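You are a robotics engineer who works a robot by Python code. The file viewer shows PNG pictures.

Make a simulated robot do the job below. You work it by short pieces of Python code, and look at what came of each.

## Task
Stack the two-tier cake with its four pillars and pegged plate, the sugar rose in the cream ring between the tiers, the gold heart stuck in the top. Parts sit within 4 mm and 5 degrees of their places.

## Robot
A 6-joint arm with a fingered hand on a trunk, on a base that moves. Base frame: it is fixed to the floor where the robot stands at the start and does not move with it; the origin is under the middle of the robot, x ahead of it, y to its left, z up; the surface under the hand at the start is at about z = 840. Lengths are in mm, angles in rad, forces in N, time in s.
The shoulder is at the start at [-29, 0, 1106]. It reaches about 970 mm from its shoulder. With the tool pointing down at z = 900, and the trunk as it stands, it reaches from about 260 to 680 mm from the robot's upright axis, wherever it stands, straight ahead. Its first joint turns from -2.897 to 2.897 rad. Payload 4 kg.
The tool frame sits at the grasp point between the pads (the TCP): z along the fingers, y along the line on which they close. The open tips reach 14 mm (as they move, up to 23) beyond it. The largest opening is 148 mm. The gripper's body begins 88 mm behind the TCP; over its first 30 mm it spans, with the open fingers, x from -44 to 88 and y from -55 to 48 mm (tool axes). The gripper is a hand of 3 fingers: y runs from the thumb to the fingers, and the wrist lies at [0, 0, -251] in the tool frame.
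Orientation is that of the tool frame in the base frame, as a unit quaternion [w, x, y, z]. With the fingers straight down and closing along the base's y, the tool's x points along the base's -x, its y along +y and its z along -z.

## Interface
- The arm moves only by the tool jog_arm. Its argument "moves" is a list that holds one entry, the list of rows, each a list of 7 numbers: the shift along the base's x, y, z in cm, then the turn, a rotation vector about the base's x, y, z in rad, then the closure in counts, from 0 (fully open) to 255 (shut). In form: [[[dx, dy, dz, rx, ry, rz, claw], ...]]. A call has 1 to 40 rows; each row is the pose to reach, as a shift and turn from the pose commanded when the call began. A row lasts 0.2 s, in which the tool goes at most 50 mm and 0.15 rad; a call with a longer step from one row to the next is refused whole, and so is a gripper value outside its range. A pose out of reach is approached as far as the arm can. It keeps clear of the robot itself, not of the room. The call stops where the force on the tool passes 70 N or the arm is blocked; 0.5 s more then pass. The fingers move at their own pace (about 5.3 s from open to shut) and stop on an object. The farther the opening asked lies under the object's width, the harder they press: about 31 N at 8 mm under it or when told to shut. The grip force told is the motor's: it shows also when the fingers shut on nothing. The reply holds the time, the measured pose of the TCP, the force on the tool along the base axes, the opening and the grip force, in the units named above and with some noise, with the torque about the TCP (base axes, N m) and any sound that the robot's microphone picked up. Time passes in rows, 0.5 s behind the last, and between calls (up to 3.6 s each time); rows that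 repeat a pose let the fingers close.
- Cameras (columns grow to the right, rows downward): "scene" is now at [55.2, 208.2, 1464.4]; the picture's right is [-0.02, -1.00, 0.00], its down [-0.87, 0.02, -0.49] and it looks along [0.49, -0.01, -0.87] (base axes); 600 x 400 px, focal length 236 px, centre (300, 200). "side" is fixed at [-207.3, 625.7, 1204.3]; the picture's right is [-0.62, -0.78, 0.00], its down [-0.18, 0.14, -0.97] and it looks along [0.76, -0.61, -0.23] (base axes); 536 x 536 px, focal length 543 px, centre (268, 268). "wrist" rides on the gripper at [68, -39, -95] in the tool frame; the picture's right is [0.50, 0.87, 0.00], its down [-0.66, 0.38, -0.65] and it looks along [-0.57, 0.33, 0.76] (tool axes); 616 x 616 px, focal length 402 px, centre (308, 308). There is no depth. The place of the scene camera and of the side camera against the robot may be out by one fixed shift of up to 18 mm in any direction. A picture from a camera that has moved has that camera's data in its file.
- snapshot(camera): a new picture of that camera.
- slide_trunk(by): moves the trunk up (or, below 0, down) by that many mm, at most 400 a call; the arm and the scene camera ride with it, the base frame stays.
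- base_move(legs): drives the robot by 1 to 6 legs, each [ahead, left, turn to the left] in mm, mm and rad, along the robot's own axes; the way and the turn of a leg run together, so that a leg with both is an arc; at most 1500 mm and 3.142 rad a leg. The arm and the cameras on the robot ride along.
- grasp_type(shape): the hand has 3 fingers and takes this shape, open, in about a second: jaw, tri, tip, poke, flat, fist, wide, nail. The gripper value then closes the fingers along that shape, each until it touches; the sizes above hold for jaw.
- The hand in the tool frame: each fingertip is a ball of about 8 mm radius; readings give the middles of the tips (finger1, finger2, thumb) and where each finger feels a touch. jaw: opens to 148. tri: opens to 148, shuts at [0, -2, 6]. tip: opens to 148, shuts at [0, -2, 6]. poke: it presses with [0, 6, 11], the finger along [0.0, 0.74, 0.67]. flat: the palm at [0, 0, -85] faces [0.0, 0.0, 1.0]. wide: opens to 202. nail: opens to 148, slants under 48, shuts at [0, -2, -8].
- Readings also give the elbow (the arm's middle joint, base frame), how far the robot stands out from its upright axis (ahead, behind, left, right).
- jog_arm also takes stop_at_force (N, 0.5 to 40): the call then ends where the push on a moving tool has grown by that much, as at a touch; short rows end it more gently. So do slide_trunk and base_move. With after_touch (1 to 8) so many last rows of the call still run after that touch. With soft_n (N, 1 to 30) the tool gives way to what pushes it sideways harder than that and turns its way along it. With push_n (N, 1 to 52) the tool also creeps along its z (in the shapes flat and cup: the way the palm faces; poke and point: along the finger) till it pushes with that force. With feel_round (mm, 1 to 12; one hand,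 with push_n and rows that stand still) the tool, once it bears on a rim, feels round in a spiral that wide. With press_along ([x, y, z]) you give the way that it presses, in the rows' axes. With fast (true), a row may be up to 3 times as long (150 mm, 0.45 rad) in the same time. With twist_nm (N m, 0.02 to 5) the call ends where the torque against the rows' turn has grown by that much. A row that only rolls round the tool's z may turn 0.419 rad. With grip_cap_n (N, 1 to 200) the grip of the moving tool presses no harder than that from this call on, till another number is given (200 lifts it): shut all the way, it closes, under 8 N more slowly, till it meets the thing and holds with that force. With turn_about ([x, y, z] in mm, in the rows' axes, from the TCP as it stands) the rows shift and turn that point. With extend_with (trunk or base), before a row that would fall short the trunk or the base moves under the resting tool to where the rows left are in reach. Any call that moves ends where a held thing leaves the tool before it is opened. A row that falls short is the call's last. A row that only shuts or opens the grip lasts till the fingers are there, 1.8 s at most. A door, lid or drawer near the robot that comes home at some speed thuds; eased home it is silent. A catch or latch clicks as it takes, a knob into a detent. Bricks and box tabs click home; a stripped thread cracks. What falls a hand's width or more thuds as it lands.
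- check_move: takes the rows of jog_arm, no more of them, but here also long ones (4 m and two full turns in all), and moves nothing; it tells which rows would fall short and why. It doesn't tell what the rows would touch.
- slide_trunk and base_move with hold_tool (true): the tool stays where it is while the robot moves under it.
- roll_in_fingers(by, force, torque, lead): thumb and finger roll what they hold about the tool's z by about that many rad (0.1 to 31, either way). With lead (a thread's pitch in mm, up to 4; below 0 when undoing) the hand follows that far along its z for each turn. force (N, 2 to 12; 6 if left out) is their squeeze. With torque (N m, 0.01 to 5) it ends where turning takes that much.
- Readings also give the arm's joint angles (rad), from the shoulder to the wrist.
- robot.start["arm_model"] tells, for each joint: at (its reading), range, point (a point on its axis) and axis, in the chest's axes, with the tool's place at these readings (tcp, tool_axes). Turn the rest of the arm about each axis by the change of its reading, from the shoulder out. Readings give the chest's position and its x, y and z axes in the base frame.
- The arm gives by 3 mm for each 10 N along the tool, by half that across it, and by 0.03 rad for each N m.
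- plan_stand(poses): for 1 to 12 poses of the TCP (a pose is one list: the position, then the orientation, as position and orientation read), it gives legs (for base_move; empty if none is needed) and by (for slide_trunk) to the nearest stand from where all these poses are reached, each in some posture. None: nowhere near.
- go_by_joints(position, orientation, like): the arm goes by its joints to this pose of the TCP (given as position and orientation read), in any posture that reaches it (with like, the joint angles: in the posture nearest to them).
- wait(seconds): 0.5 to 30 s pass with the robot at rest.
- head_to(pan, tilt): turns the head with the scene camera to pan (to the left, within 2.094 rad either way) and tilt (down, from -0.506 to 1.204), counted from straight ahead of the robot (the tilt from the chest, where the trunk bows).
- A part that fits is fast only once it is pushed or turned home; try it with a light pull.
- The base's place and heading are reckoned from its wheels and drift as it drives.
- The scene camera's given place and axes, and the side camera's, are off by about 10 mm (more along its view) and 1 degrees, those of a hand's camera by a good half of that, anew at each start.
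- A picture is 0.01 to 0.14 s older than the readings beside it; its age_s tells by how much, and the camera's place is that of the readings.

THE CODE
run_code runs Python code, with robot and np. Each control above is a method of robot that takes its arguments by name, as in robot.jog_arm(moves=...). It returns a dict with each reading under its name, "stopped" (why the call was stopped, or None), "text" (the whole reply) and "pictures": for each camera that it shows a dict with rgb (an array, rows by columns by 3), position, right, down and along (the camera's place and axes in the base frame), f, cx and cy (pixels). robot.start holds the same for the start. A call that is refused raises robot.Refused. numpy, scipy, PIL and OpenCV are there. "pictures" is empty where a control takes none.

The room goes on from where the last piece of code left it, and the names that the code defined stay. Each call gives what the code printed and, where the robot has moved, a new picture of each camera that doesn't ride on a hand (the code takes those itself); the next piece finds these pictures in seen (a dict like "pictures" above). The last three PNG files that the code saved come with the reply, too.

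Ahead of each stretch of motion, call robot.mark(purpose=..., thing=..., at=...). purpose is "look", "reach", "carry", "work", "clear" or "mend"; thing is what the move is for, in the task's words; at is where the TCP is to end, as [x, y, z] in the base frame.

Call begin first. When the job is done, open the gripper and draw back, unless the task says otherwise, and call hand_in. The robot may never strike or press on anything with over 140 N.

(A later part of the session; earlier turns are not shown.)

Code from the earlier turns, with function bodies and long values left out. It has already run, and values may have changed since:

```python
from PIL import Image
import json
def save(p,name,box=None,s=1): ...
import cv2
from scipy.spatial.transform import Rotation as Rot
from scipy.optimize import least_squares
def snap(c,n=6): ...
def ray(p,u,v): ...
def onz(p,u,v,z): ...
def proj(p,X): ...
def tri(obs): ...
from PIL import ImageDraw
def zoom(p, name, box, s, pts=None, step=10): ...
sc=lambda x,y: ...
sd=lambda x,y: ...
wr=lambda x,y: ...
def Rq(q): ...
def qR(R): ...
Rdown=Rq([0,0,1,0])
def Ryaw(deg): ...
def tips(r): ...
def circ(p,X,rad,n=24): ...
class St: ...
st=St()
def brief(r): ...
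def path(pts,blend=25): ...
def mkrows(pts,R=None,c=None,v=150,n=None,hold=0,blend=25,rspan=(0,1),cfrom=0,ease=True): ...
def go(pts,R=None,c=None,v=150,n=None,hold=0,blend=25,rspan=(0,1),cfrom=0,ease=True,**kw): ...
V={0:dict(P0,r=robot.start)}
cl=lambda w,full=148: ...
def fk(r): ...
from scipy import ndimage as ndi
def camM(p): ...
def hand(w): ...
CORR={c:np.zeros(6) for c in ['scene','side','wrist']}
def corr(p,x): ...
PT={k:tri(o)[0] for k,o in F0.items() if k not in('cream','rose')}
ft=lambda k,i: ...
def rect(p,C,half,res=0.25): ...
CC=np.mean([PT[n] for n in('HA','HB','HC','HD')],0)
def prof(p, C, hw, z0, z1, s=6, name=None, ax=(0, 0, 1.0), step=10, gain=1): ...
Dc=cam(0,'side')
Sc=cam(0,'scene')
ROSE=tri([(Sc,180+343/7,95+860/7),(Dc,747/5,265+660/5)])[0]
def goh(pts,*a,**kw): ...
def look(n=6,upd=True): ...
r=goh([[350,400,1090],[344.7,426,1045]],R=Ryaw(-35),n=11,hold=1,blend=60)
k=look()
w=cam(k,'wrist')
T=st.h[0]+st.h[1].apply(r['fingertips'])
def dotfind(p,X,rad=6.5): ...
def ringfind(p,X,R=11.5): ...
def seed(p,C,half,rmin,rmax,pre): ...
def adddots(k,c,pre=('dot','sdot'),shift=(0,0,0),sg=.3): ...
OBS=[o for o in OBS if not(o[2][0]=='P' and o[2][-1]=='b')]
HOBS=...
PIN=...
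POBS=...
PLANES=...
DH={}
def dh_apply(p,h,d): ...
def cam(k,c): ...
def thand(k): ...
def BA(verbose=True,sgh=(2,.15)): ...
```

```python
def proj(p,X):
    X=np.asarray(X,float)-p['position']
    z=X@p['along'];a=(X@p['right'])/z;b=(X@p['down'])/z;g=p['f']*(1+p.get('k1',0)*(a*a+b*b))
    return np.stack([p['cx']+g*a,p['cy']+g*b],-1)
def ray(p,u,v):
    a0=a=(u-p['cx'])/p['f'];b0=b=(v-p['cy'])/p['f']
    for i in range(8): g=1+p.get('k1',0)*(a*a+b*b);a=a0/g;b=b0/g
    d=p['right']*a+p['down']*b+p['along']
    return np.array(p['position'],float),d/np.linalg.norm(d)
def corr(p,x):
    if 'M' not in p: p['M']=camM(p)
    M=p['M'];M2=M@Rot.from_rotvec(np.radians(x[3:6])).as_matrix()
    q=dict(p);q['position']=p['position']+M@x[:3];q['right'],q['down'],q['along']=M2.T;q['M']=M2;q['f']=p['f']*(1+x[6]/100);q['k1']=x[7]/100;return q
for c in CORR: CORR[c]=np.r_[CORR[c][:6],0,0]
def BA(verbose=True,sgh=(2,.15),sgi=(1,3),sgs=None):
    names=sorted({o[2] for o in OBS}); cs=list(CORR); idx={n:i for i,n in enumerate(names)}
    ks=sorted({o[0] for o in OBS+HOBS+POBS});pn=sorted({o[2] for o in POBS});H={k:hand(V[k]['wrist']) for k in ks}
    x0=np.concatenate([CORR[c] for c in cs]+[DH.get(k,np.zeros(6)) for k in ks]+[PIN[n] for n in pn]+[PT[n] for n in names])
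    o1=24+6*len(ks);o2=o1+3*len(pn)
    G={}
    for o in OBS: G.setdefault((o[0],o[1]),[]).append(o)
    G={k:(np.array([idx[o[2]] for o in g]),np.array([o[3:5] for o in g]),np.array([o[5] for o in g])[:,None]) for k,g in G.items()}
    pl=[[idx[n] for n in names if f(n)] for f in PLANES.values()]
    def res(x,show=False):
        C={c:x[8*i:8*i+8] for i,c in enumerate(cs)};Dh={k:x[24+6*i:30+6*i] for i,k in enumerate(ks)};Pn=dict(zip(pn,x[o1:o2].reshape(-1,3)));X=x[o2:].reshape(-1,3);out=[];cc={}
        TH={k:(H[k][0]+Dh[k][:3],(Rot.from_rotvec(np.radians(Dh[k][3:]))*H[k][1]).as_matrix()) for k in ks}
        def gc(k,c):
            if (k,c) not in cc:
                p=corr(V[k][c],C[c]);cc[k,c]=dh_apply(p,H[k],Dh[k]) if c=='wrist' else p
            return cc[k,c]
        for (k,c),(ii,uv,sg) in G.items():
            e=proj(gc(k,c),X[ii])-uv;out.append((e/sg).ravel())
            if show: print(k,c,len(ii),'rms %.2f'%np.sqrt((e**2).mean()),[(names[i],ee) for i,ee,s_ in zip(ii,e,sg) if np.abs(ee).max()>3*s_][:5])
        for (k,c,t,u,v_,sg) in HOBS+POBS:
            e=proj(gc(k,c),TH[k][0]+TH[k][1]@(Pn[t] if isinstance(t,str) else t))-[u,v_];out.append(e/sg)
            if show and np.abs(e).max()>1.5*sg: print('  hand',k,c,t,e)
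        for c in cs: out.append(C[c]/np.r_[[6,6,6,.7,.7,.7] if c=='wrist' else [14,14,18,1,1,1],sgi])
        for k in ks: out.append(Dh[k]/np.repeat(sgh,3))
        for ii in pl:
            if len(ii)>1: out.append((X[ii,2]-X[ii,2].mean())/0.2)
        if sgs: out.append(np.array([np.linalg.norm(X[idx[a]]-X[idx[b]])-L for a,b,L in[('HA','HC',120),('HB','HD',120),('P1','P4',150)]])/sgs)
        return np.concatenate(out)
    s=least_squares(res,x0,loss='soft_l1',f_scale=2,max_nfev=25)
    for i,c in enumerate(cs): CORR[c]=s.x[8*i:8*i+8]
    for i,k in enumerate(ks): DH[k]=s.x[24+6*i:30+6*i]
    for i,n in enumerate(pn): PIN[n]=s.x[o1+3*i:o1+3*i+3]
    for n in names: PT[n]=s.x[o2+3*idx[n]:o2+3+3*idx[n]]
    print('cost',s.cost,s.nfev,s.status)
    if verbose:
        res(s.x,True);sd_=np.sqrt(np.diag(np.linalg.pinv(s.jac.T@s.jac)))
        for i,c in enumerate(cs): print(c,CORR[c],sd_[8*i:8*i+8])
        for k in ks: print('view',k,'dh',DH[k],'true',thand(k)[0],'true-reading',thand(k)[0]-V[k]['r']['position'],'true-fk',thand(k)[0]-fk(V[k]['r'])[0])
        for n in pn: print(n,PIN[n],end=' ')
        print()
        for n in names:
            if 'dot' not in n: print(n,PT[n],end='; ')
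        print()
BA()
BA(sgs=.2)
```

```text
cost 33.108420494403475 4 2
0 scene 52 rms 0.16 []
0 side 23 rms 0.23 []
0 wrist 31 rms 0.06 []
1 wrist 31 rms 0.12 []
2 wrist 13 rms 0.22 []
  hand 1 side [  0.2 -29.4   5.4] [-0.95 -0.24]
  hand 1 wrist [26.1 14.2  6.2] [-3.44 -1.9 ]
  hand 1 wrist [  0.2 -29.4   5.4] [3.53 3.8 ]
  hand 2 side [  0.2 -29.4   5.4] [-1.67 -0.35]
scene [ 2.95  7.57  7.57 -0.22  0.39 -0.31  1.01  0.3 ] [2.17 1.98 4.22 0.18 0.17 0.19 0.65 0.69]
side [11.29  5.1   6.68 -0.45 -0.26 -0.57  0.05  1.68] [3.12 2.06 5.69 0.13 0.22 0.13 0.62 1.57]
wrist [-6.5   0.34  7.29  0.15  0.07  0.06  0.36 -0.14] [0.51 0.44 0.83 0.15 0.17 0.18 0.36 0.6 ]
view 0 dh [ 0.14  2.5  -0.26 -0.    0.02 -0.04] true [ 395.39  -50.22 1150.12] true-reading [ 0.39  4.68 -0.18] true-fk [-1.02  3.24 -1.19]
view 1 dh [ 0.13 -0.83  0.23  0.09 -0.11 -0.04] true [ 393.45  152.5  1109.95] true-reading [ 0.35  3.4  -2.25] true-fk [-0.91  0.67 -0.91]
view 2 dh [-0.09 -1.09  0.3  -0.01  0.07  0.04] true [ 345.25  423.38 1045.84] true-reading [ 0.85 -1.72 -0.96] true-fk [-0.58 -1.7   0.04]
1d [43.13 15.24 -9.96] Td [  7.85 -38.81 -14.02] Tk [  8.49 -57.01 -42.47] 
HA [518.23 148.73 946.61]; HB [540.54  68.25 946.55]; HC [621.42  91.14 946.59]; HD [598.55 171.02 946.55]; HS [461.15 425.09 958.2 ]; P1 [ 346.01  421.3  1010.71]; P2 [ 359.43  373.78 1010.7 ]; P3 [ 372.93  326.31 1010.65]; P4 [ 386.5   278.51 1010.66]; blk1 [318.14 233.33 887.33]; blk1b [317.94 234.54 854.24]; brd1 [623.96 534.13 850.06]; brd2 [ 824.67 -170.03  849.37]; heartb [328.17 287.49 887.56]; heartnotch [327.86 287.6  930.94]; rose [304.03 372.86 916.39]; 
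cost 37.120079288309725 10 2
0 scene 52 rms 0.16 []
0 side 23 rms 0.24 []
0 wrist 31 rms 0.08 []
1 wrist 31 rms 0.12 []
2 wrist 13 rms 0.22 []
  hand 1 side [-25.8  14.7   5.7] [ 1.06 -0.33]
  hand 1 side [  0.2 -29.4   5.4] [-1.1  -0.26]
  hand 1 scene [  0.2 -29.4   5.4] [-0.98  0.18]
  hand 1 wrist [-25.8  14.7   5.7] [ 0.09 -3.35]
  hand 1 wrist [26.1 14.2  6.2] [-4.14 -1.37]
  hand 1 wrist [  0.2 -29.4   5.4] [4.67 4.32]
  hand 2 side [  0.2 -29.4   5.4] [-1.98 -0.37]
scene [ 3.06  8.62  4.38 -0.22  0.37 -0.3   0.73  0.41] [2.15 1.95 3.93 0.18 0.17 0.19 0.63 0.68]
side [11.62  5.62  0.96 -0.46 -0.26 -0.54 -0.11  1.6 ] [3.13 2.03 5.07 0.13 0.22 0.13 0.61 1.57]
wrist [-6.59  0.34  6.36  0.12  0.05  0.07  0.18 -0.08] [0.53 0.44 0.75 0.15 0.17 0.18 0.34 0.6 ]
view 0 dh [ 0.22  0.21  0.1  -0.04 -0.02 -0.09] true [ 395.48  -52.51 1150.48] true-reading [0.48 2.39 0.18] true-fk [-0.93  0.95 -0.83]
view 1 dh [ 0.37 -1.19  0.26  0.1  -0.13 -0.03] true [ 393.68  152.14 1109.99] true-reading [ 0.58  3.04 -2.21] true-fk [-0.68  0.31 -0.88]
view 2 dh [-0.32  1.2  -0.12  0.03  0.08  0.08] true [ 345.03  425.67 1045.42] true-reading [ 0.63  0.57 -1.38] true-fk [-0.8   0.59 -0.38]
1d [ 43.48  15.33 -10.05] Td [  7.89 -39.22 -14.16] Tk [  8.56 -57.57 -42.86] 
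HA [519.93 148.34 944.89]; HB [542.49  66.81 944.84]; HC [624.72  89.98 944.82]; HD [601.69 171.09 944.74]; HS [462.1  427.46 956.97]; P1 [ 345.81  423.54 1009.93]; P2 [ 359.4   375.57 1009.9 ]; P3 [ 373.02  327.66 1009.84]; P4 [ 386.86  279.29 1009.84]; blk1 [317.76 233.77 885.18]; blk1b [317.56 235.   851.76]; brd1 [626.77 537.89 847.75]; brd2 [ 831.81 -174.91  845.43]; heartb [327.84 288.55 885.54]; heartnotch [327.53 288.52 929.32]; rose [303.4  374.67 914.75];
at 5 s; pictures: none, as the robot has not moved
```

```python
BA(False,sgi=(.05,.1),sgs=.2)
def cmdpose():
    # where the present command stands, from the planner's answer
    acc=[];f=np.array(st.r['fingertips'])
    for e in np.arange(10)*.1-.45:
        t=robot.check_move(moves=[[[e/10,e/10,e/10,0,0,0,st.c]]])['text'];T=np.array(json.loads(t[t.index('[['):t.index(']]')+2]))
        acc.append(T-e)
    return (np.mean(acc,0)-st.R.apply(f)).mean(0)
print(PT['P1'],thand(2)[0],st.p,cmdpose())
st.off=thand(2)[0]-st.p;print(st.off)
def look(n=6):
    k=max(V)+1; V[k]={c:snap(c,n) for c in ['scene','side','wrist']}; V[k]['r']=st.r; V[k]['cmd']=st.p.copy()
    h=hand(V[k]['wrist']); print('view',k,'camhand',h[0],(h[1]*Rdown.inv()).as_euler('zxy',degrees=True),'cmd+off',st.p+st.off,'fk',fk(st.r)[0]+[-.8,.6,-.7])
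    DH[k]=np.r_[fk(st.r)[0]+[-.8,.6,-.7]-h[0],0,0,0]*.7
    st.h=thand(k); return k
x,y=PT['P1'][:2]
r=goh([[x,y,1025],[x,y,969]],n=6,blend=8)
r=goh([x,y,969],c=255,n=1,hold=3,grip_cap_n=20)
print(r['text'])
k=look()
zoom(cam(k,'wrist'),'c.png',(150,50,500,450),3,None,50)
prof(cam(k,'side'),PT['P1'],70,870,1040,6,'a.png');
```

```text
cost 38.17060074433188 12 2
[ 345.63  423.42 1010.1 ] [ 344.97  425.52 1045.52] [ 344.38  422.67 1045.27] [ 344.8   423.67 1046.17]
[0.59 2.84 0.25]
t 7.0 pos [344.4, 419.6, 969.1] rot [  0.     0.   -35.02] F [-0.4, 0.5, 0.3] T [0.01, 0.03, 0.0] w 44.4 gf 0.1 stop None 
   tips [[26.1, 14.2, 6.2], [-25.8, 14.7, 5.7], [0.2, -29.4, 5.4]] chest [-57.6, 0.4, 1110.2] [-0.3, 0.5, 0.002] {"joints allow a turn about the tool's z of": [2.967, -2.967]}
t 9.4 pos [344.4, 419.7, 969.2] rot [  0.12   0.   -35.02] F [0.8, 0.2, -0.7] T [0.03, 0.02, 0.01] w 13.2 gf 20.1 stop None 
   tips [[12.8, 8.3, 5.2], [-12.9, 6.9, 4.2], [0.6, -11.2, 5.1]] chest [-57.6, 0.4, 1110.2] [-0.3, 0.5, 0.002] {'mean force': [-0.19, 0.08, 0.22], 'touch': [[8.8, 6.2, 5.4], [-8.4, 6.2, 4.7], [0.2, -6.4, 4.4]], "joints allow a turn about the tool's z of": [2.967, -2.967]}
clock: 9.4
position: [344.4, 419.7, 969.2]
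orientation: [0.0, 0.301, 0.954, 0.001]
wrist_force: [0.8, 0.2, -0.7]
mean force: [-0.19, 0.08, 0.22]
wrist_torque: [0.03, 0.02, 0.01]
width: 13.2
gripper_force: 20.1
shape: jaw
fingertips: [[12.8, 8.3, 5.2], [-12.9, 6.9, 4.2], [0.6, -11.2, 5.1]]
touch: [[8.8, 6.2, 5.4], [-8.4, 6.2, 4.7], [0.2, -6.4, 4.4]]
joint angles: [-0.873, 0.55, 0.0, 1.52, -0.136, 0.981, -0.017]
elbow: [158.5, 173.6, 1379.8]
joints allow a turn about the tool's z of: [2.967, -2.967]
trunk travel left (down, up): [-257.0, 59.0]
robot x, y, heading: [-0.3, 0.5, 0.002]
stands out: [404.0, 289.0, 479.0, 260.0]
chest position: [-57.6, 0.4, 1110.2]
chest axes: [[0.9889, 0.0, -0.1486], [0.0, 1.0, 0.0], [0.1486, 0.0, 0.9889]]
head pan, tilt: [-0.023, 1.063]
view 3 camhand [346.86 420.36 967.45] [-34.99  -0.01   0.04] cmd+off [345.63 423.42 969.  ] fk [344.95 422.17 967.28]
at 9 s; pictures: scene, side, c.png, a.png
```

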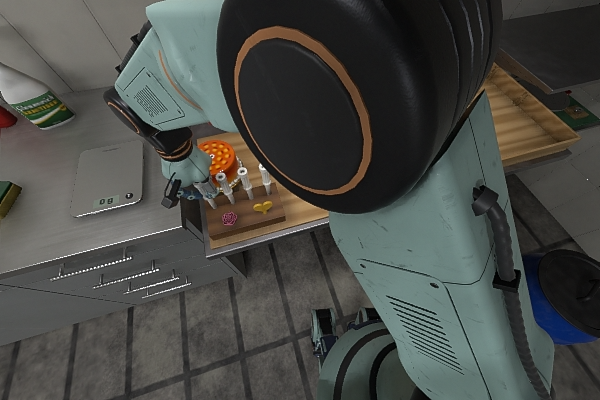

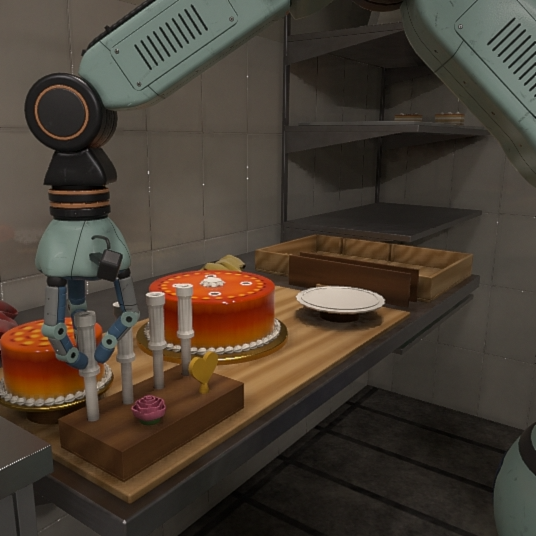

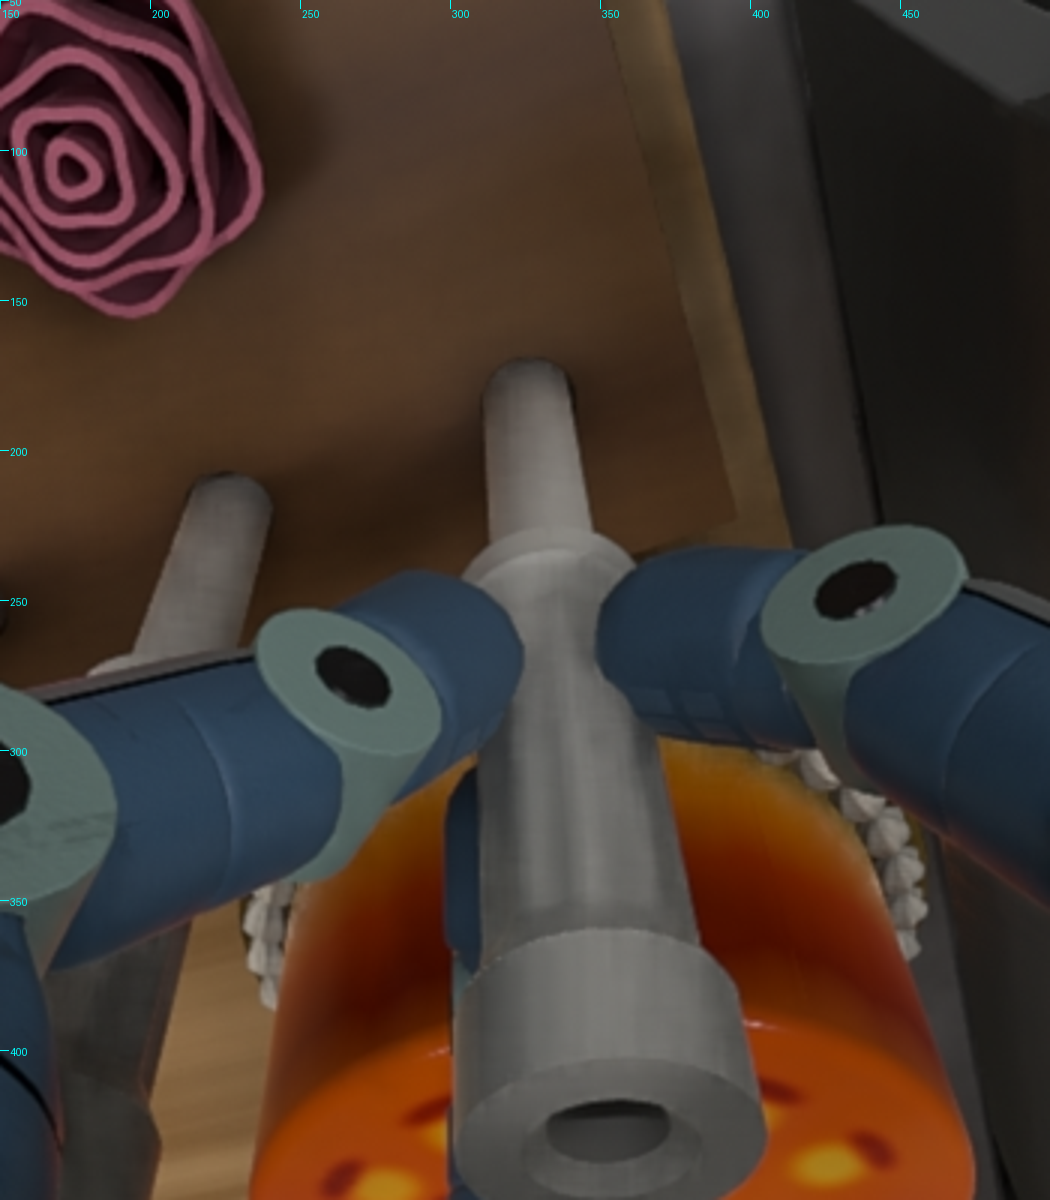

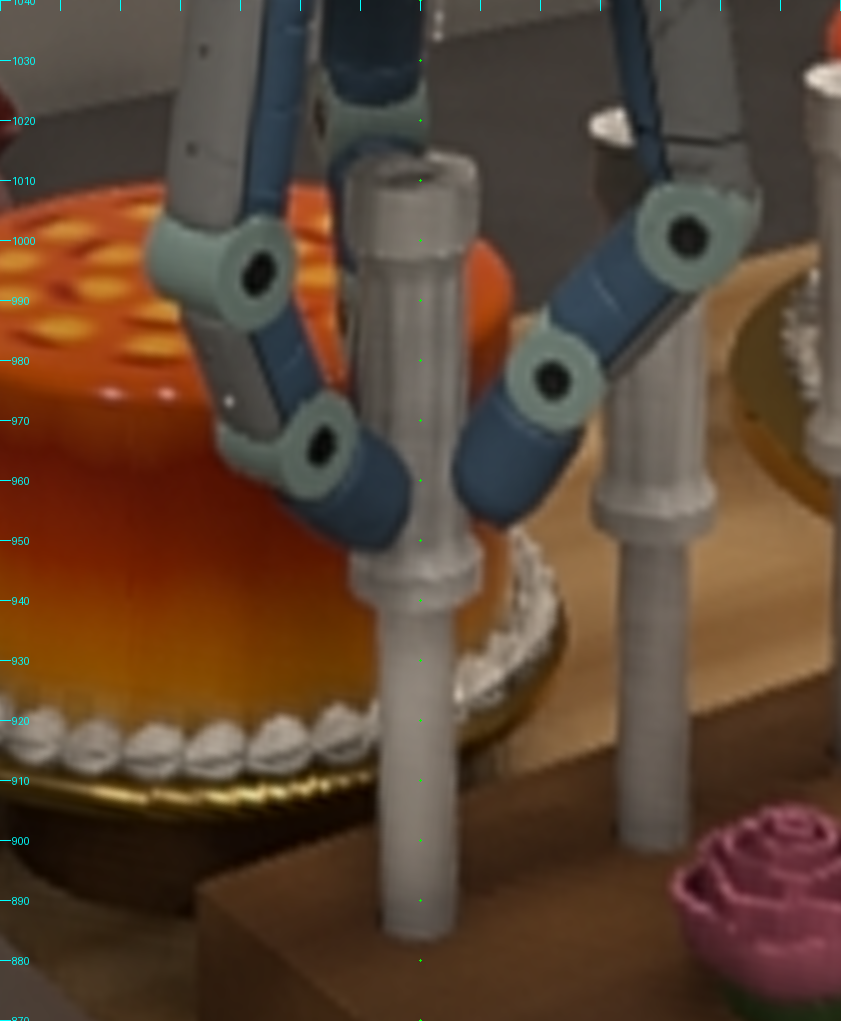

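```python
H=PT['HC']
robot.mark(purpose='carry',thing='pillar',at=[float(H[0]),float(H[1]),973])
r=goh([[x,y,1150],[H[0]-25,H[1]+30,1150],[H[0],H[1],1080]],R=Ryaw(5),n=24,blend=55,rspan=(.2,.9),hold=1)
k=look()
zoom(cam(k,'wrist'),'c.png',(0,0,616,616),2,[proj(cam(k,'wrist'),PT[n]) for n in PT if n[0]=='H' or n.startswith('dot')],50)
Image.fromarray(np.hstack([prof(cam(k,c),H,30,930,1130,6) for c in['side','scene','wrist']])).save('a.png')
```

```text
t 14.9 pos [623.9, 88.1, 1081.1] rot [0.   0.11 4.93] F [0.2, -0.4, 0.0] T [-0.01, 0.02, 0.01] w 14.0 gf 20.2 stop None 
   tips [[15.2, 8.5, 5.2], [-12.5, 7.8, 5.2], [0.2, -8.9, 4.3]] chest [-57.6, 0.4, 1110.2] [-0.3, 0.5, 0.002] {'touch': [[10.5, 6.9, 5.1], [-6.5, 7.0, 4.1], [1.2, -3.9, 3.9]], "joints allow a turn about the tool's z of": [4.538, -1.396]}
view 4 camhand [ 624.87   88.37 1079.  ] [ 4.85 -0.12  0.1 ] cmd+off [ 624.37   89.8  1080.  ] fk [ 624.33   89.28 1079.08]
at 15 s; pictures: scene, side, c.png, a.png
```

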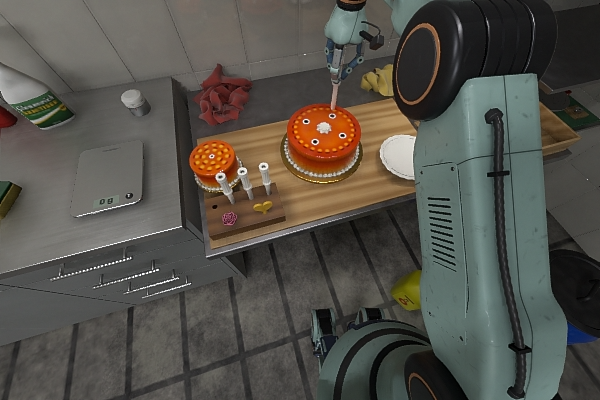

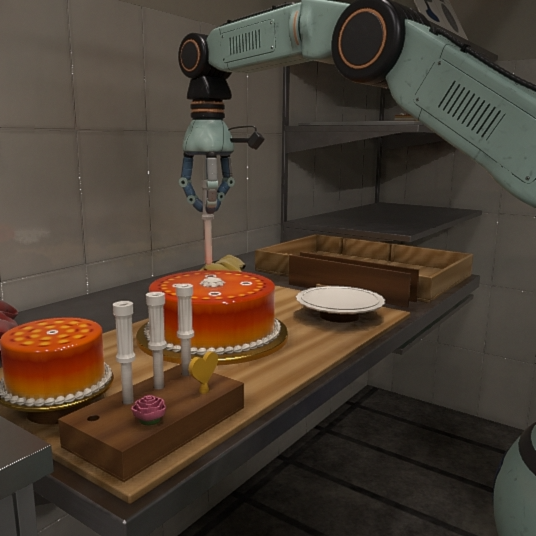

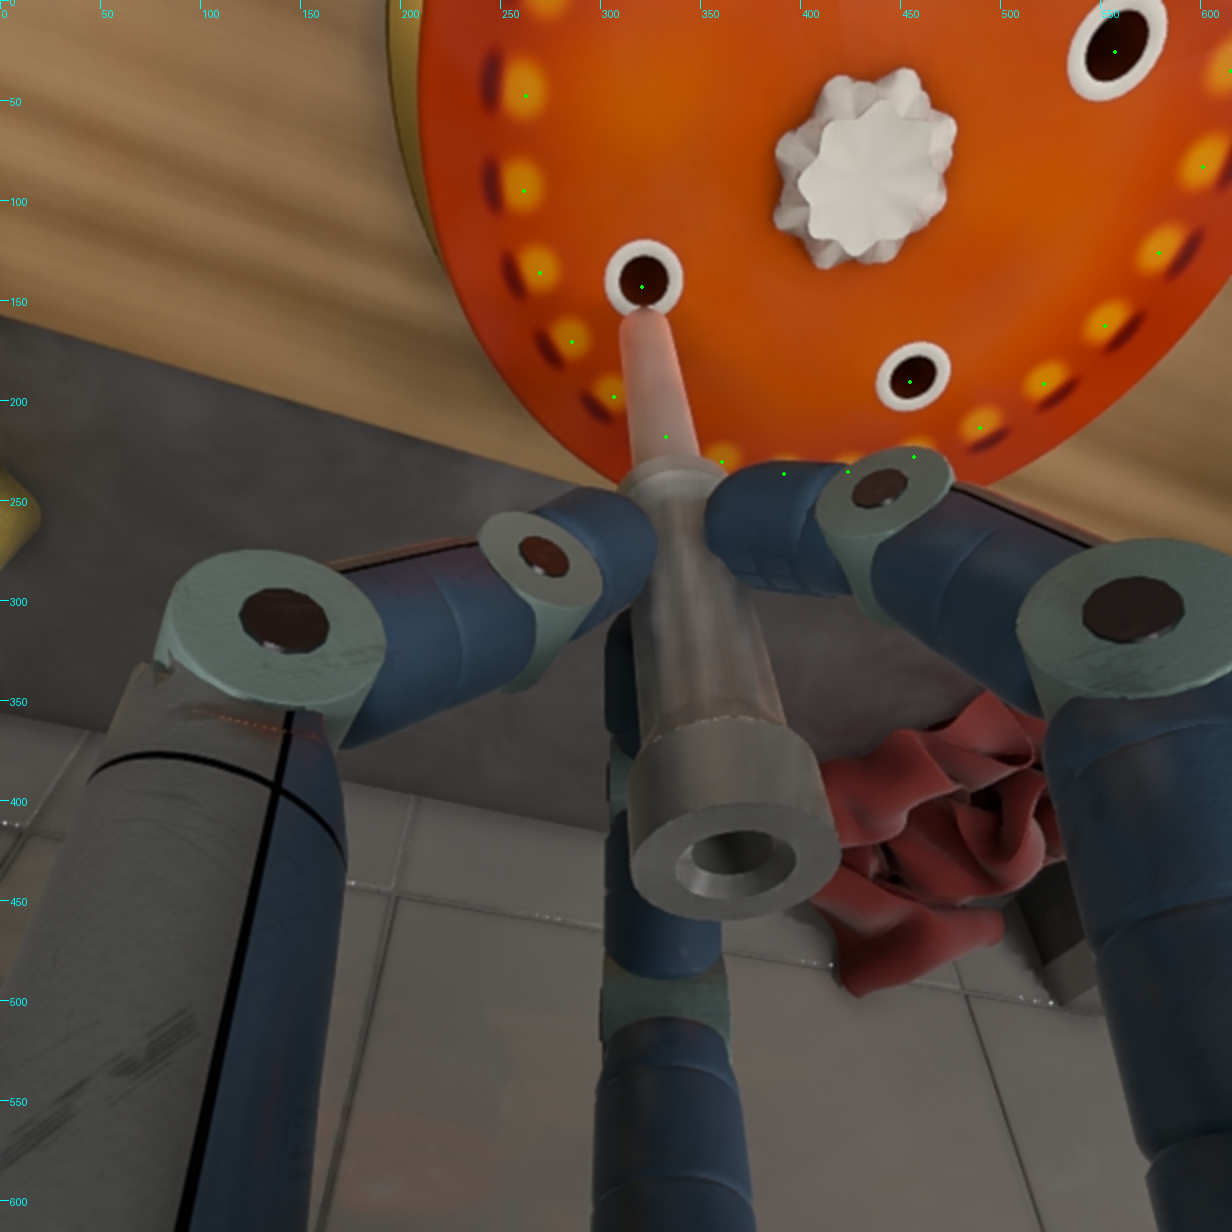

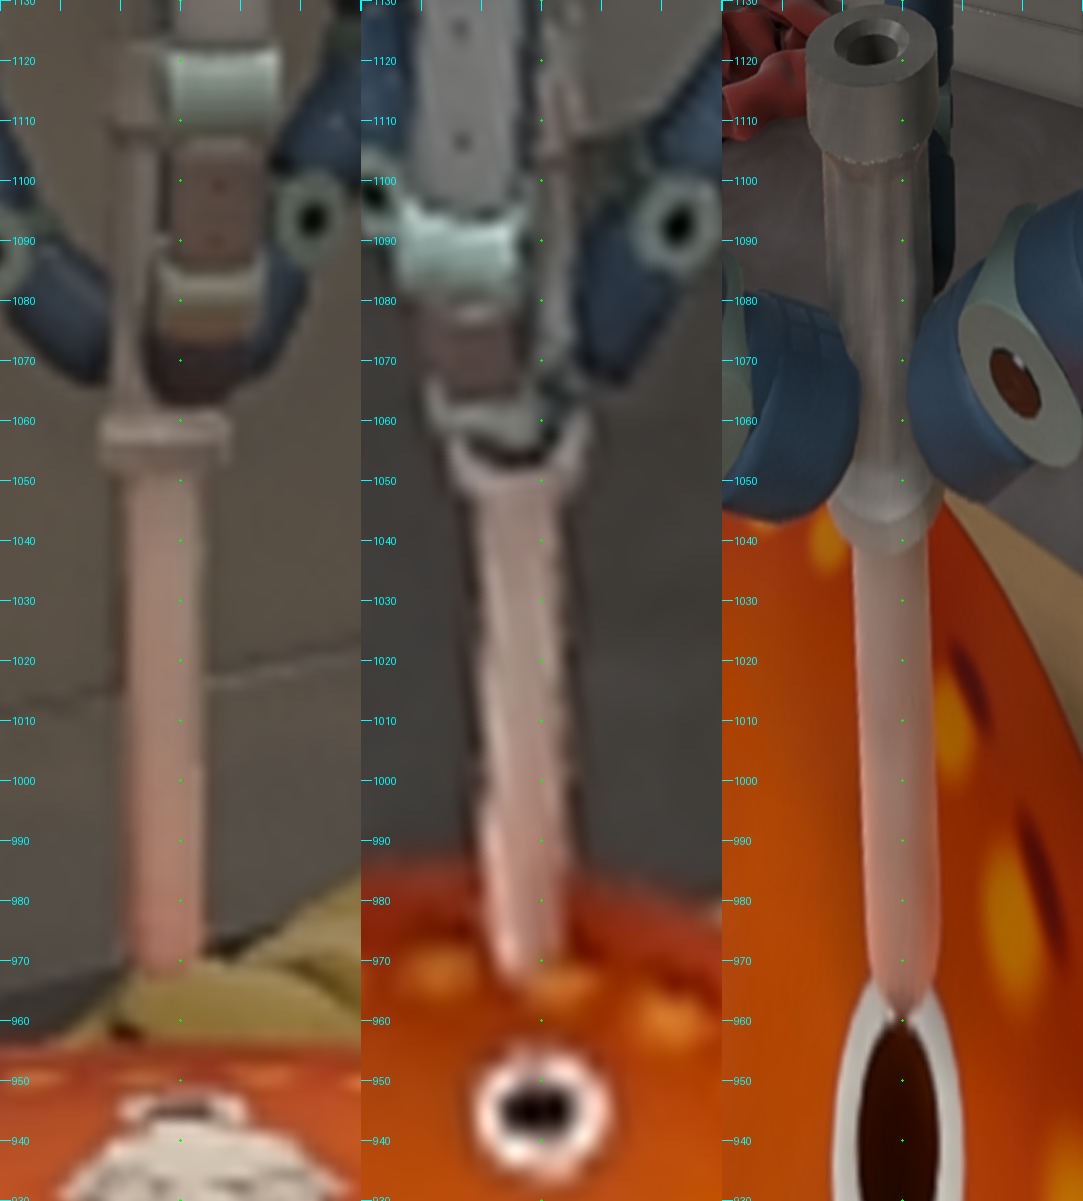

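```python
w=cam(4,'wrist')
for n in['HA','HC','HD']:
    X,R_=ringfind(w,PT[n]);print(n,X-PT[n],R_)
    if n!='HA':OBS.append([4,'wrist',n,*proj(w,X),.3])
OBS=[o for o in OBS if not(o[0]==0 and o[1] in('wrist','scene') and o[2] in('HA','HB','HC','HD'))]
for c in('wrist','scene'):
    for n in['HA','HB','HC','HD']:
        X,R_=ringfind(cam(0,c),PT[n]);OBS.append([0,c,n,*proj(cam(0,c),X),.2])
adddots(4,'wrist',('dot',),sg=.5)
BA(sgi=(.05,.1),sgs=.2,sgh=(1.5,.15))
def edges(p,C,ax,z0,z1,rad=6.25,srch=4,dz=8):
    s=8;prof(p,C,16,z0,z1,s,ax=ax);im=prof.raw.astype(float);a=prof.a;out=[]
    for i in range(0,im.shape[0]-dz*s+1,dz*s):
        row=im[i:i+dz*s].mean(0);g=np.linalg.norm(ndi.gaussian_filter1d(row,2,axis=0,order=1),axis=1);xs=np.arange(len(g))/s-16
        cs=np.arange(-srch,srch,.05);sc_=np.max([np.sqrt(np.interp(cs-q,xs,g)*np.interp(cs+q,xs,g)) for q in(rad-.3,rad,rad+.3)],0)
        out.append((z1-(i/s+dz/2),cs[sc_.argmax()],sc_.max()))
    return np.array(out),a
def fitaxis(k,C,ax,segs,show=True):
    # segs: (camera,z0,z1,radius,sigma); C at the tip
    C=np.array(C,float);ax=np.array(ax,float)
    for it,sr in enumerate((6,2.5,1.5)):
        rays=[]
        for c,z0,z1,rad,sg in segs:
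            p=cam(k,c);E,a=edges(p,C,ax,C[2]+z0,C[2]+z1,rad,min(sr,15.5-rad))
            for z,o,q in E: X=C+(z-C[2])*ax+o*a;rays.append((p['position'],X-p['position'],sg,c))
        def res(x):
            P=np.r_[x[:2],C[2]];A=np.r_[x[2:],1];A/=np.linalg.norm(A)
            return np.array([(P-o)@np.cross(d,A)/np.linalg.norm(np.cross(d,A))/sg for o,d,sg,c in rays])
        s=least_squares(res,np.r_[C[:2],ax[:2]],loss='cauchy');C=np.r_[s.x[:2],C[2]];ax=np.r_[s.x[2:],1];ax/=np.linalg.norm(ax)
    if show:
        for c in dict.fromkeys(q[0] for q in segs): print(c,np.array([e*q[2] for e,q in zip(s.fun,rays) if q[3]==c]))
    print('tip',C,'lean deg',np.degrees(ax[:2]));return C,ax
SEG=[('wrist',14,70,6.25,.15),('side',10,82,6.25,.3),('scene',14,78,6.25,.6),('wrist',140,149,11,.2)]
C,ax=fitaxis(4,[*PT['HC'][:2],967],[-.015,.015,1],SEG);print(PT['HC'])
Image.fromarray(np.hstack([prof(cam(4,c),C,30,930,1130,6,ax=ax) for c in['side','scene','wrist']])).save('a.png')
```

```text
HA [-0.35 -0.3  -0.  ] 10.409832941872518
HC [ 0.34  1.94 -0.  ] 9.292015746185175
HD [-1.51 -0.43  0.  ] 10.751105869653085
code11:7: RuntimeWarning: invalid value encountered in divide
  g=im[...,1]/im[...,0];lo,hi=np.percentile(g[m],25),g[m].max()
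Traceback (most recent call last):
  File "code15", line 10, in <module>
    adddots(4,'wrist',('dot',),sg=.5)
    ~~~~~~~^^^^^^^^^^^^^^^^^^^^^^^^^^
  File "code11", line 29, in adddots
    X=dotfind(p,PT[nme]+shift)
  File "code11", line 7, in dotfind
    g=im[...,1]/im[...,0];lo,hi=np.percentile(g[m],25),g[m].max()
                                ~~~~~~~~~~~~~^^^^^^^^^
IndexError: index -1 is out of bounds for axis 0 with size 0
at 15 s; pictures: none, as the robot has not moved
```

```python
def dotfind(p,X,rad=6.5):
    X=np.array(X,float)
    for it in range(4):
        im,G=rect(p,X,rad,.5);im=im.astype(float);m=np.linalg.norm(G-X,axis=-1)<rad
        if (im[m][:,0]<(2 if p['cx']==308 else 1.25)*im[m][:,2]+40).any(): return None
        g=im[...,1]/(im[...,0]+1);lo,hi=np.percentile(g[m],25),g[m].max()
        if hi-lo<.12: return None
        wt=np.clip(g-(lo+.45*(hi-lo)),0,None)*m;X=(G*wt[...,None]).sum((0,1))/wt.sum()
    return X
def samp(p,X):
    uv=proj(p,X)-.5;return cv2.remap(p['rgb'].astype('f4'),uv[...,0].astype('f4'),uv[...,1].astype('f4'),cv2.INTER_CUBIC)
def ringfind(p,X,R=11.,srch=(3,1.5,1),ch=(0,0,-1.),arc=None,fs=.12):
    X=np.array(X,float);t=np.linspace(0,2*np.pi,90,endpoint=False) if arc is None else np.radians(arc);U=np.stack([np.cos(t),np.sin(t),0*t],-1)
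    for sr in srch:
        rs=np.arange(R-sr-.8,R+sr+.8,.05);im=samp(p,X+U[:,None]*rs[None,:,None]);g=ndi.gaussian_filter1d(im,4,axis=1,order=1)
        g=np.linalg.norm(g,axis=-1) if ch is None else g@ch
        g=g[:,16:-16];rr=rs[16:-16][g.argmax(1)];ok=g.max(1)>.3*np.median(g.max(1));Q=(X+U*rr[:,None])[ok]
        s=least_squares(lambda x:np.linalg.norm(Q[:,:2]-x[:2],axis=1)-x[2],np.r_[X[:2],R],loss='soft_l1',f_scale=.3)
        s=least_squares(lambda x:np.linalg.norm(Q[:,:2]-x[:2],axis=1)-x[2],s.x,loss='cauchy',f_scale=fs);X[:2]=s.x[:2];R=s.x[2]
    ringfind.q=(np.abs(s.fun)<.4).mean();ringfind.Q=Q
    return X,R
OBS=[o for o in OBS if o[0]!=4 and not(o[0]==0 and o[1] in('wrist','scene') and o[2] in('HA','HB','HC','HD'))]
for k,c,ns in[(0,'wrist','ABCD'),(0,'scene','ABCD'),(4,'wrist','ACD')]:
    for n in ns:
        n='H'+n;X,R_=ringfind(cam(k,c),PT[n]);OBS.append([k,c,n,*proj(cam(k,c),X),.2]);print(k,c,n,X-PT[n],round(R_,2),round(ringfind.q,2))
adddots(4,'wrist',('dot',),sg=.5)
BA(sgi=(.05,.1),sgs=.2,sgh=(1.5,.15))
def edges(p,C,ax,z0,z1,rad=6.25,srch=4,dz=8):
    s=8;prof(p,C,16,z0,z1,s,ax=ax);im=prof.raw.astype(float);a=prof.a;out=[]
    for i in range(0,im.shape[0]-dz*s+1,dz*s):
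        row=im[i:i+dz*s].mean(0);g=np.linalg.norm(ndi.gaussian_filter1d(row,2,axis=0,order=1),axis=1);xs=np.arange(len(g))/s-16
        cs=np.arange(-srch,srch,.05);sc_=np.max([np.sqrt(np.interp(cs-q,xs,g)*np.interp(cs+q,xs,g)) for q in(rad-.3,rad,rad+.3)],0)
        out.append((z1-(i/s+dz/2),cs[sc_.argmax()],sc_.max()))
    return np.array(out),a
def fitaxis(k,C,ax,segs,show=True):
    C=np.array(C,float);ax=np.array(ax,float)
    for it,sr in enumerate((6,2.5,1.5)):
        rays=[]
        for c,z0,z1,rad,sg in segs:
            p=cam(k,c);E,a=edges(p,C,ax,C[2]+z0,C[2]+z1,rad,min(sr,15.5-rad))
            for z,o,q in E: X=C+(z-C[2])*ax+o*a;rays.append((p['position'],X-p['position'],sg,c))
        def res(x):
            P=np.r_[x[:2],C[2]];A=np.r_[x[2:],1];A/=np.linalg.norm(A)
            return np.array([(P-o)@np.cross(d,A)/np.linalg.norm(np.cross(d,A))/sg for o,d,sg,c in rays])
        s=least_squares(res,np.r_[C[:2],ax[:2]],loss='soft_l1');s=least_squares(res,s.x,loss='cauchy');C=np.r_[s.x[:2],C[2]];ax=np.r_[s.x[2:],1];ax/=np.linalg.norm(ax)
    if show:
        for c in dict.fromkeys(q[0] for q in segs): print(c,np.array([e*q[2] for e,q in zip(s.fun,rays) if q[3]==c]))
    print('tip',C,'lean deg',np.degrees(ax[:2]));return C,ax
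SEG=[('wrist',14,70,6.25,.15),('side',10,82,6.25,.3),('scene',14,78,6.25,.6),('wrist',140,149,11,.2)]
C,ax=fitaxis(4,[*PT['HC'][:2],967],[-.015,.015,1],SEG);print(PT['HC'])
Image.fromarray(np.hstack([prof(cam(4,c),C,30,930,1130,6,ax=ax) for c in['side','scene','wrist']])).save('a.png')
```

```text
0 wrist HA [0.34 0.45 0.  ] 10.87 0.82
0 wrist HB [0.98 0.87 0.  ] 10.9 0.79
0 wrist HC [-0.17  0.73  0.  ] 10.81 0.77
0 wrist HD [0.02 0.91 0.  ] 10.85 0.64
0 scene HA [ 0.85 -0.46  0.  ] 10.92 0.62
0 scene HB [1.15 0.59 0.  ] 10.9 0.76
0 scene HC [-0.06 -0.04  0.  ] 11.05 0.61
0 scene HD [ 0.48 -0.02  0.  ] 10.89 0.62
4 wrist HA [-0.76 -0.62  0.  ] 10.62 0.92
4 wrist HC [-1.45 -0.35  0.  ] 10.66 1.0
4 wrist HD [-1.44 -0.41  0.  ] 10.68 1.0
4 wrist 8
cost 41.76260485667609 18 2
0 side 23 rms 0.24 []
0 scene 52 rms 0.15 []
1 wrist 31 rms 0.17 []
0 wrist 31 rms 0.06 []
2 wrist 13 rms 0.21 []
4 wrist 11 rms 0.06 []
  hand 1 side [-25.8  14.7   5.7] [ 0.92 -0.31]
  hand 1 side [  0.2 -29.4   5.4] [-1.24 -0.23]
  hand 1 scene [  0.2 -29.4   5.4] [-1.07  0.12]
  hand 1 wrist [-25.8  14.7   5.7] [ 0.23 -3.38]
  hand 1 wrist [26.1 14.2  6.2] [-4.66 -0.99]
  hand 1 wrist [  0.2 -29.4   5.4] [5.17 4.88]
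  hand 2 side [  0.2 -29.4   5.4] [-2.19 -0.34]
scene [ 2.8   8.04  7.2  -0.36  0.41 -0.24  0.    0.  ] [1.85 1.37 1.38 0.12 0.14 0.16 0.05 0.1 ]
side [11.15  5.94  0.03 -0.45 -0.19 -0.55 -0.    0.01] [2.65 1.77 1.85 0.11 0.18 0.12 0.05 0.1 ]
wrist [-6.6   0.43  5.96  0.19  0.03  0.13 -0.01 -0.03] [0.5  0.4  0.51 0.13 0.15 0.16 0.05 0.1 ]
view 0 dh [-0.28 -0.63  0.09 -0.07 -0.02 -0.12] true [ 394.97  -53.35 1150.47] true-reading [-0.03  1.55  0.17] true-fk [-1.44  0.11 -0.84]
view 1 dh [ 0.01 -1.23  0.08  0.1  -0.14 -0.05] true [ 393.33  152.09 1109.81] true-reading [ 0.23  2.99 -2.39] true-fk [-1.04  0.27 -1.06]
view 2 dh [-0.47  1.53 -0.37  0.07  0.09  0.13] true [ 344.87  426.   1045.17] true-reading [ 0.47  0.9  -1.63] true-fk [-0.96  0.92 -0.63]
view 4 dh [ 0.92  0.51  0.35  0.01 -0.02 -0.01] true [ 625.79   88.89 1079.34] true-reading [ 1.89  0.79 -1.76] true-fk [ 0.65  0.2  -0.43]
1d [ 43.68  15.42 -10.1 ] Td [  7.98 -39.43 -14.21] Tk [  8.56 -57.85 -42.96] 
HA [519.72 147.83 944.68]; HB [542.48  66.22 944.72]; HC [624.22  89.27 944.62]; HD [601.23 170.72 944.66]; HS [461.79 427.86 956.66]; P1 [ 345.36  423.86 1009.79]; P2 [ 358.85  375.73 1009.78]; P3 [ 372.44  327.7  1009.72]; P4 [ 385.99  279.45 1009.74]; blk1 [316.81 233.71 885.06]; blk1b [316.56 234.94 851.6 ]; brd1 [626.65 538.78 847.26]; brd2 [ 831.39 -177.41  845.01]; heartb [326.87 288.77 885.53]; heartnotch [326.77 288.7  929.09]; rose [302.62 375.04 914.61]; 
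wrist [ 0.03  0.04  0.04 -0.05 -0.04 -0.03 -0.02 -0.06]
side [-0.   -0.1  -0.04 -0.03 -0.03 -0.32 -0.17 -0.11  0.1 ]
scene [0.84 0.65 0.51 1.06 0.72 0.53 1.14 0.9 ]
tip [626.95  90.06 967.  ] lean deg [-1.41  1.62]
[624.22  89.27 944.62]
at 15 s; pictures: a.png
```

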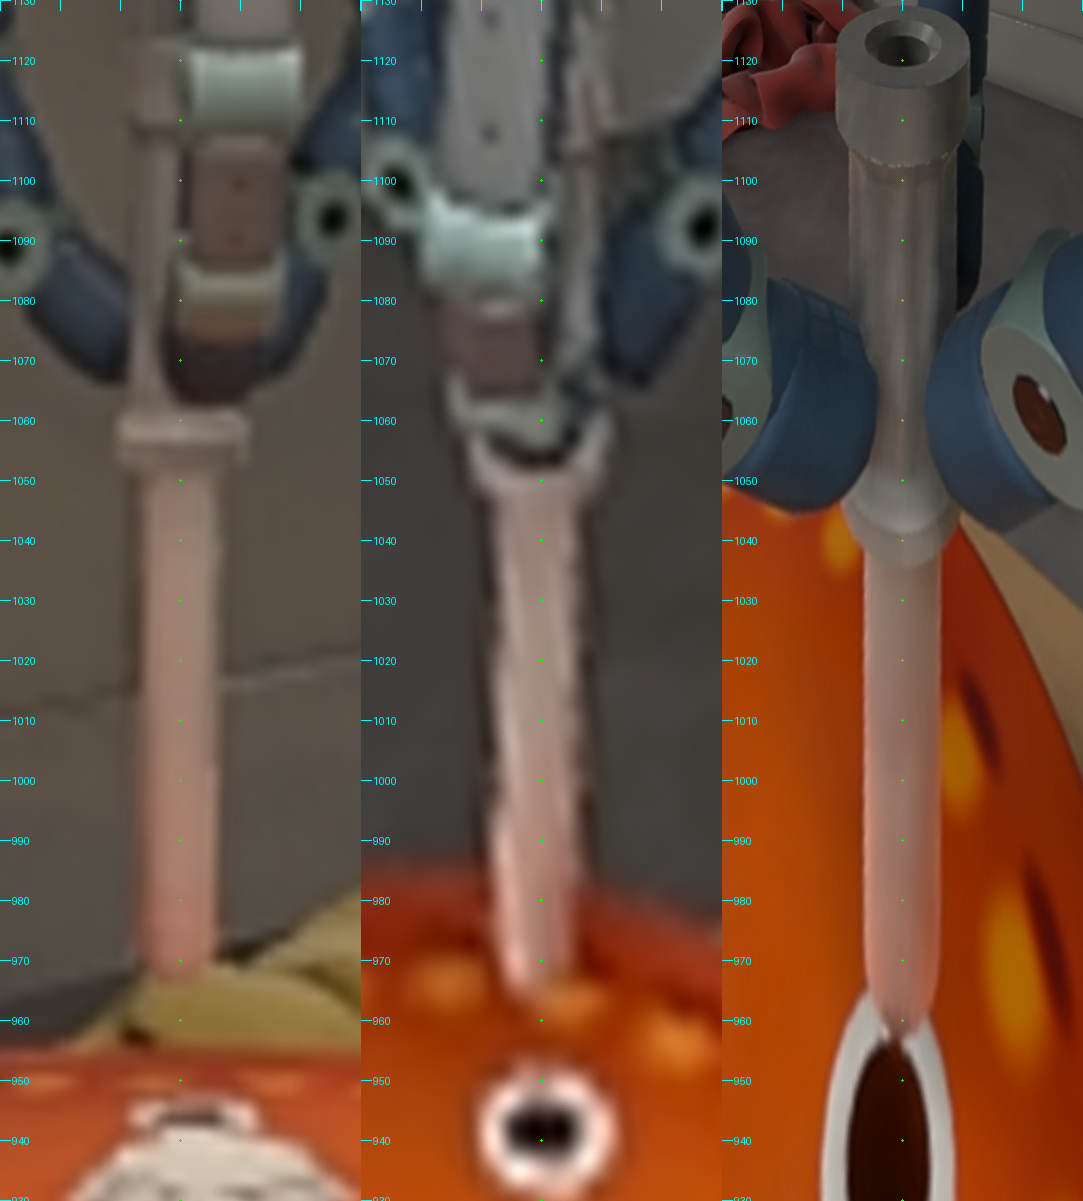

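```python
def align(k,C,ax,target,yaw=0):
    # commanded pose that stands the axis upright with point C at target
    cr=np.cross(ax,[0,0,1.]);Q=Rot.from_euler('z',yaw,degrees=True)*Rot.from_rotvec(cr/max(np.linalg.norm(cr),1e-9)*np.arcsin(np.linalg.norm(cr)))
    h=thand(k)[0];hn=np.array(target)+Q.apply(h-C)
    return st.p+hn-h,Q*st.R
H=PT['HC']
p,R=align(4,C,ax,[H[0],H[1],H[2]+6]);print(p,st.p)
r=go(p,R=R,n=3)
robot.mark(purpose='work',thing='pillar',at=[float(p[0]),float(p[1]),float(p[2]-91)])
r=go(p-[0,0,45],n=9,ease=False,stop_at_force=6)
k=look()
zoom(cam(k,'wrist'),'c.png',(150,50,500,480),3,None,50)
Image.fromarray(np.hstack([prof(cam(k,c),H,30,930,1100,6) for c in['side','scene','wrist']])).save('a.png')
```

```text
[ 623.81   82.98 1063.29] [ 623.79   86.96 1079.75]
t 16.0 pos [623.5, 84.7, 1064.8] rot [1.49 1.26 4.93] F [0.2, -0.9, -0.6] T [0.0, 0.01, -0.01] w 13.6 gf 20.1 stop None 
   tips [[15.2, 8.5, 5.2], [-11.9, 6.5, 5.2], [0.3, -9.6, 4.1]] chest [-57.5, 0.5, 1110.2] [-0.3, 0.5, 0.002] {'touch': [[8.5, 6.7, 4.7], [-6.6, 5.9, 4.8], [0.5, -3.5, 5.3]], "joints allow a turn about the tool's z of": [4.538, -1.396]}
t 18.1 pos [623.3, 84.6, 1018.9] rot [1.6  1.15 4.93] F [0.2, -1.2, -0.2] T [-0.01, 0.0, 0.02] w 13.1 gf 20.0 stop None 
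   tips [[12.8, 9.2, 4.8], [-12.7, 6.4, 5.5], [-0.5, -10.5, 4.7]] chest [-57.6, 0.4, 1110.2] [-0.3, 0.5, 0.002] {'touch': [[8.9, 6.6, 4.9], [-8.5, 7.0, 4.7], [0.8, -3.2, 6.0]], "joints allow a turn about the tool's z of": [4.538, -1.396]}
view 5 camhand [ 624.2    85.06 1018.42] [4.91 1.35 1.33] cmd+off [ 624.4    85.82 1018.53] fk [ 624.06   84.24 1019.  ]
at 18 s; pictures: scene, side, c.png, a.png
```

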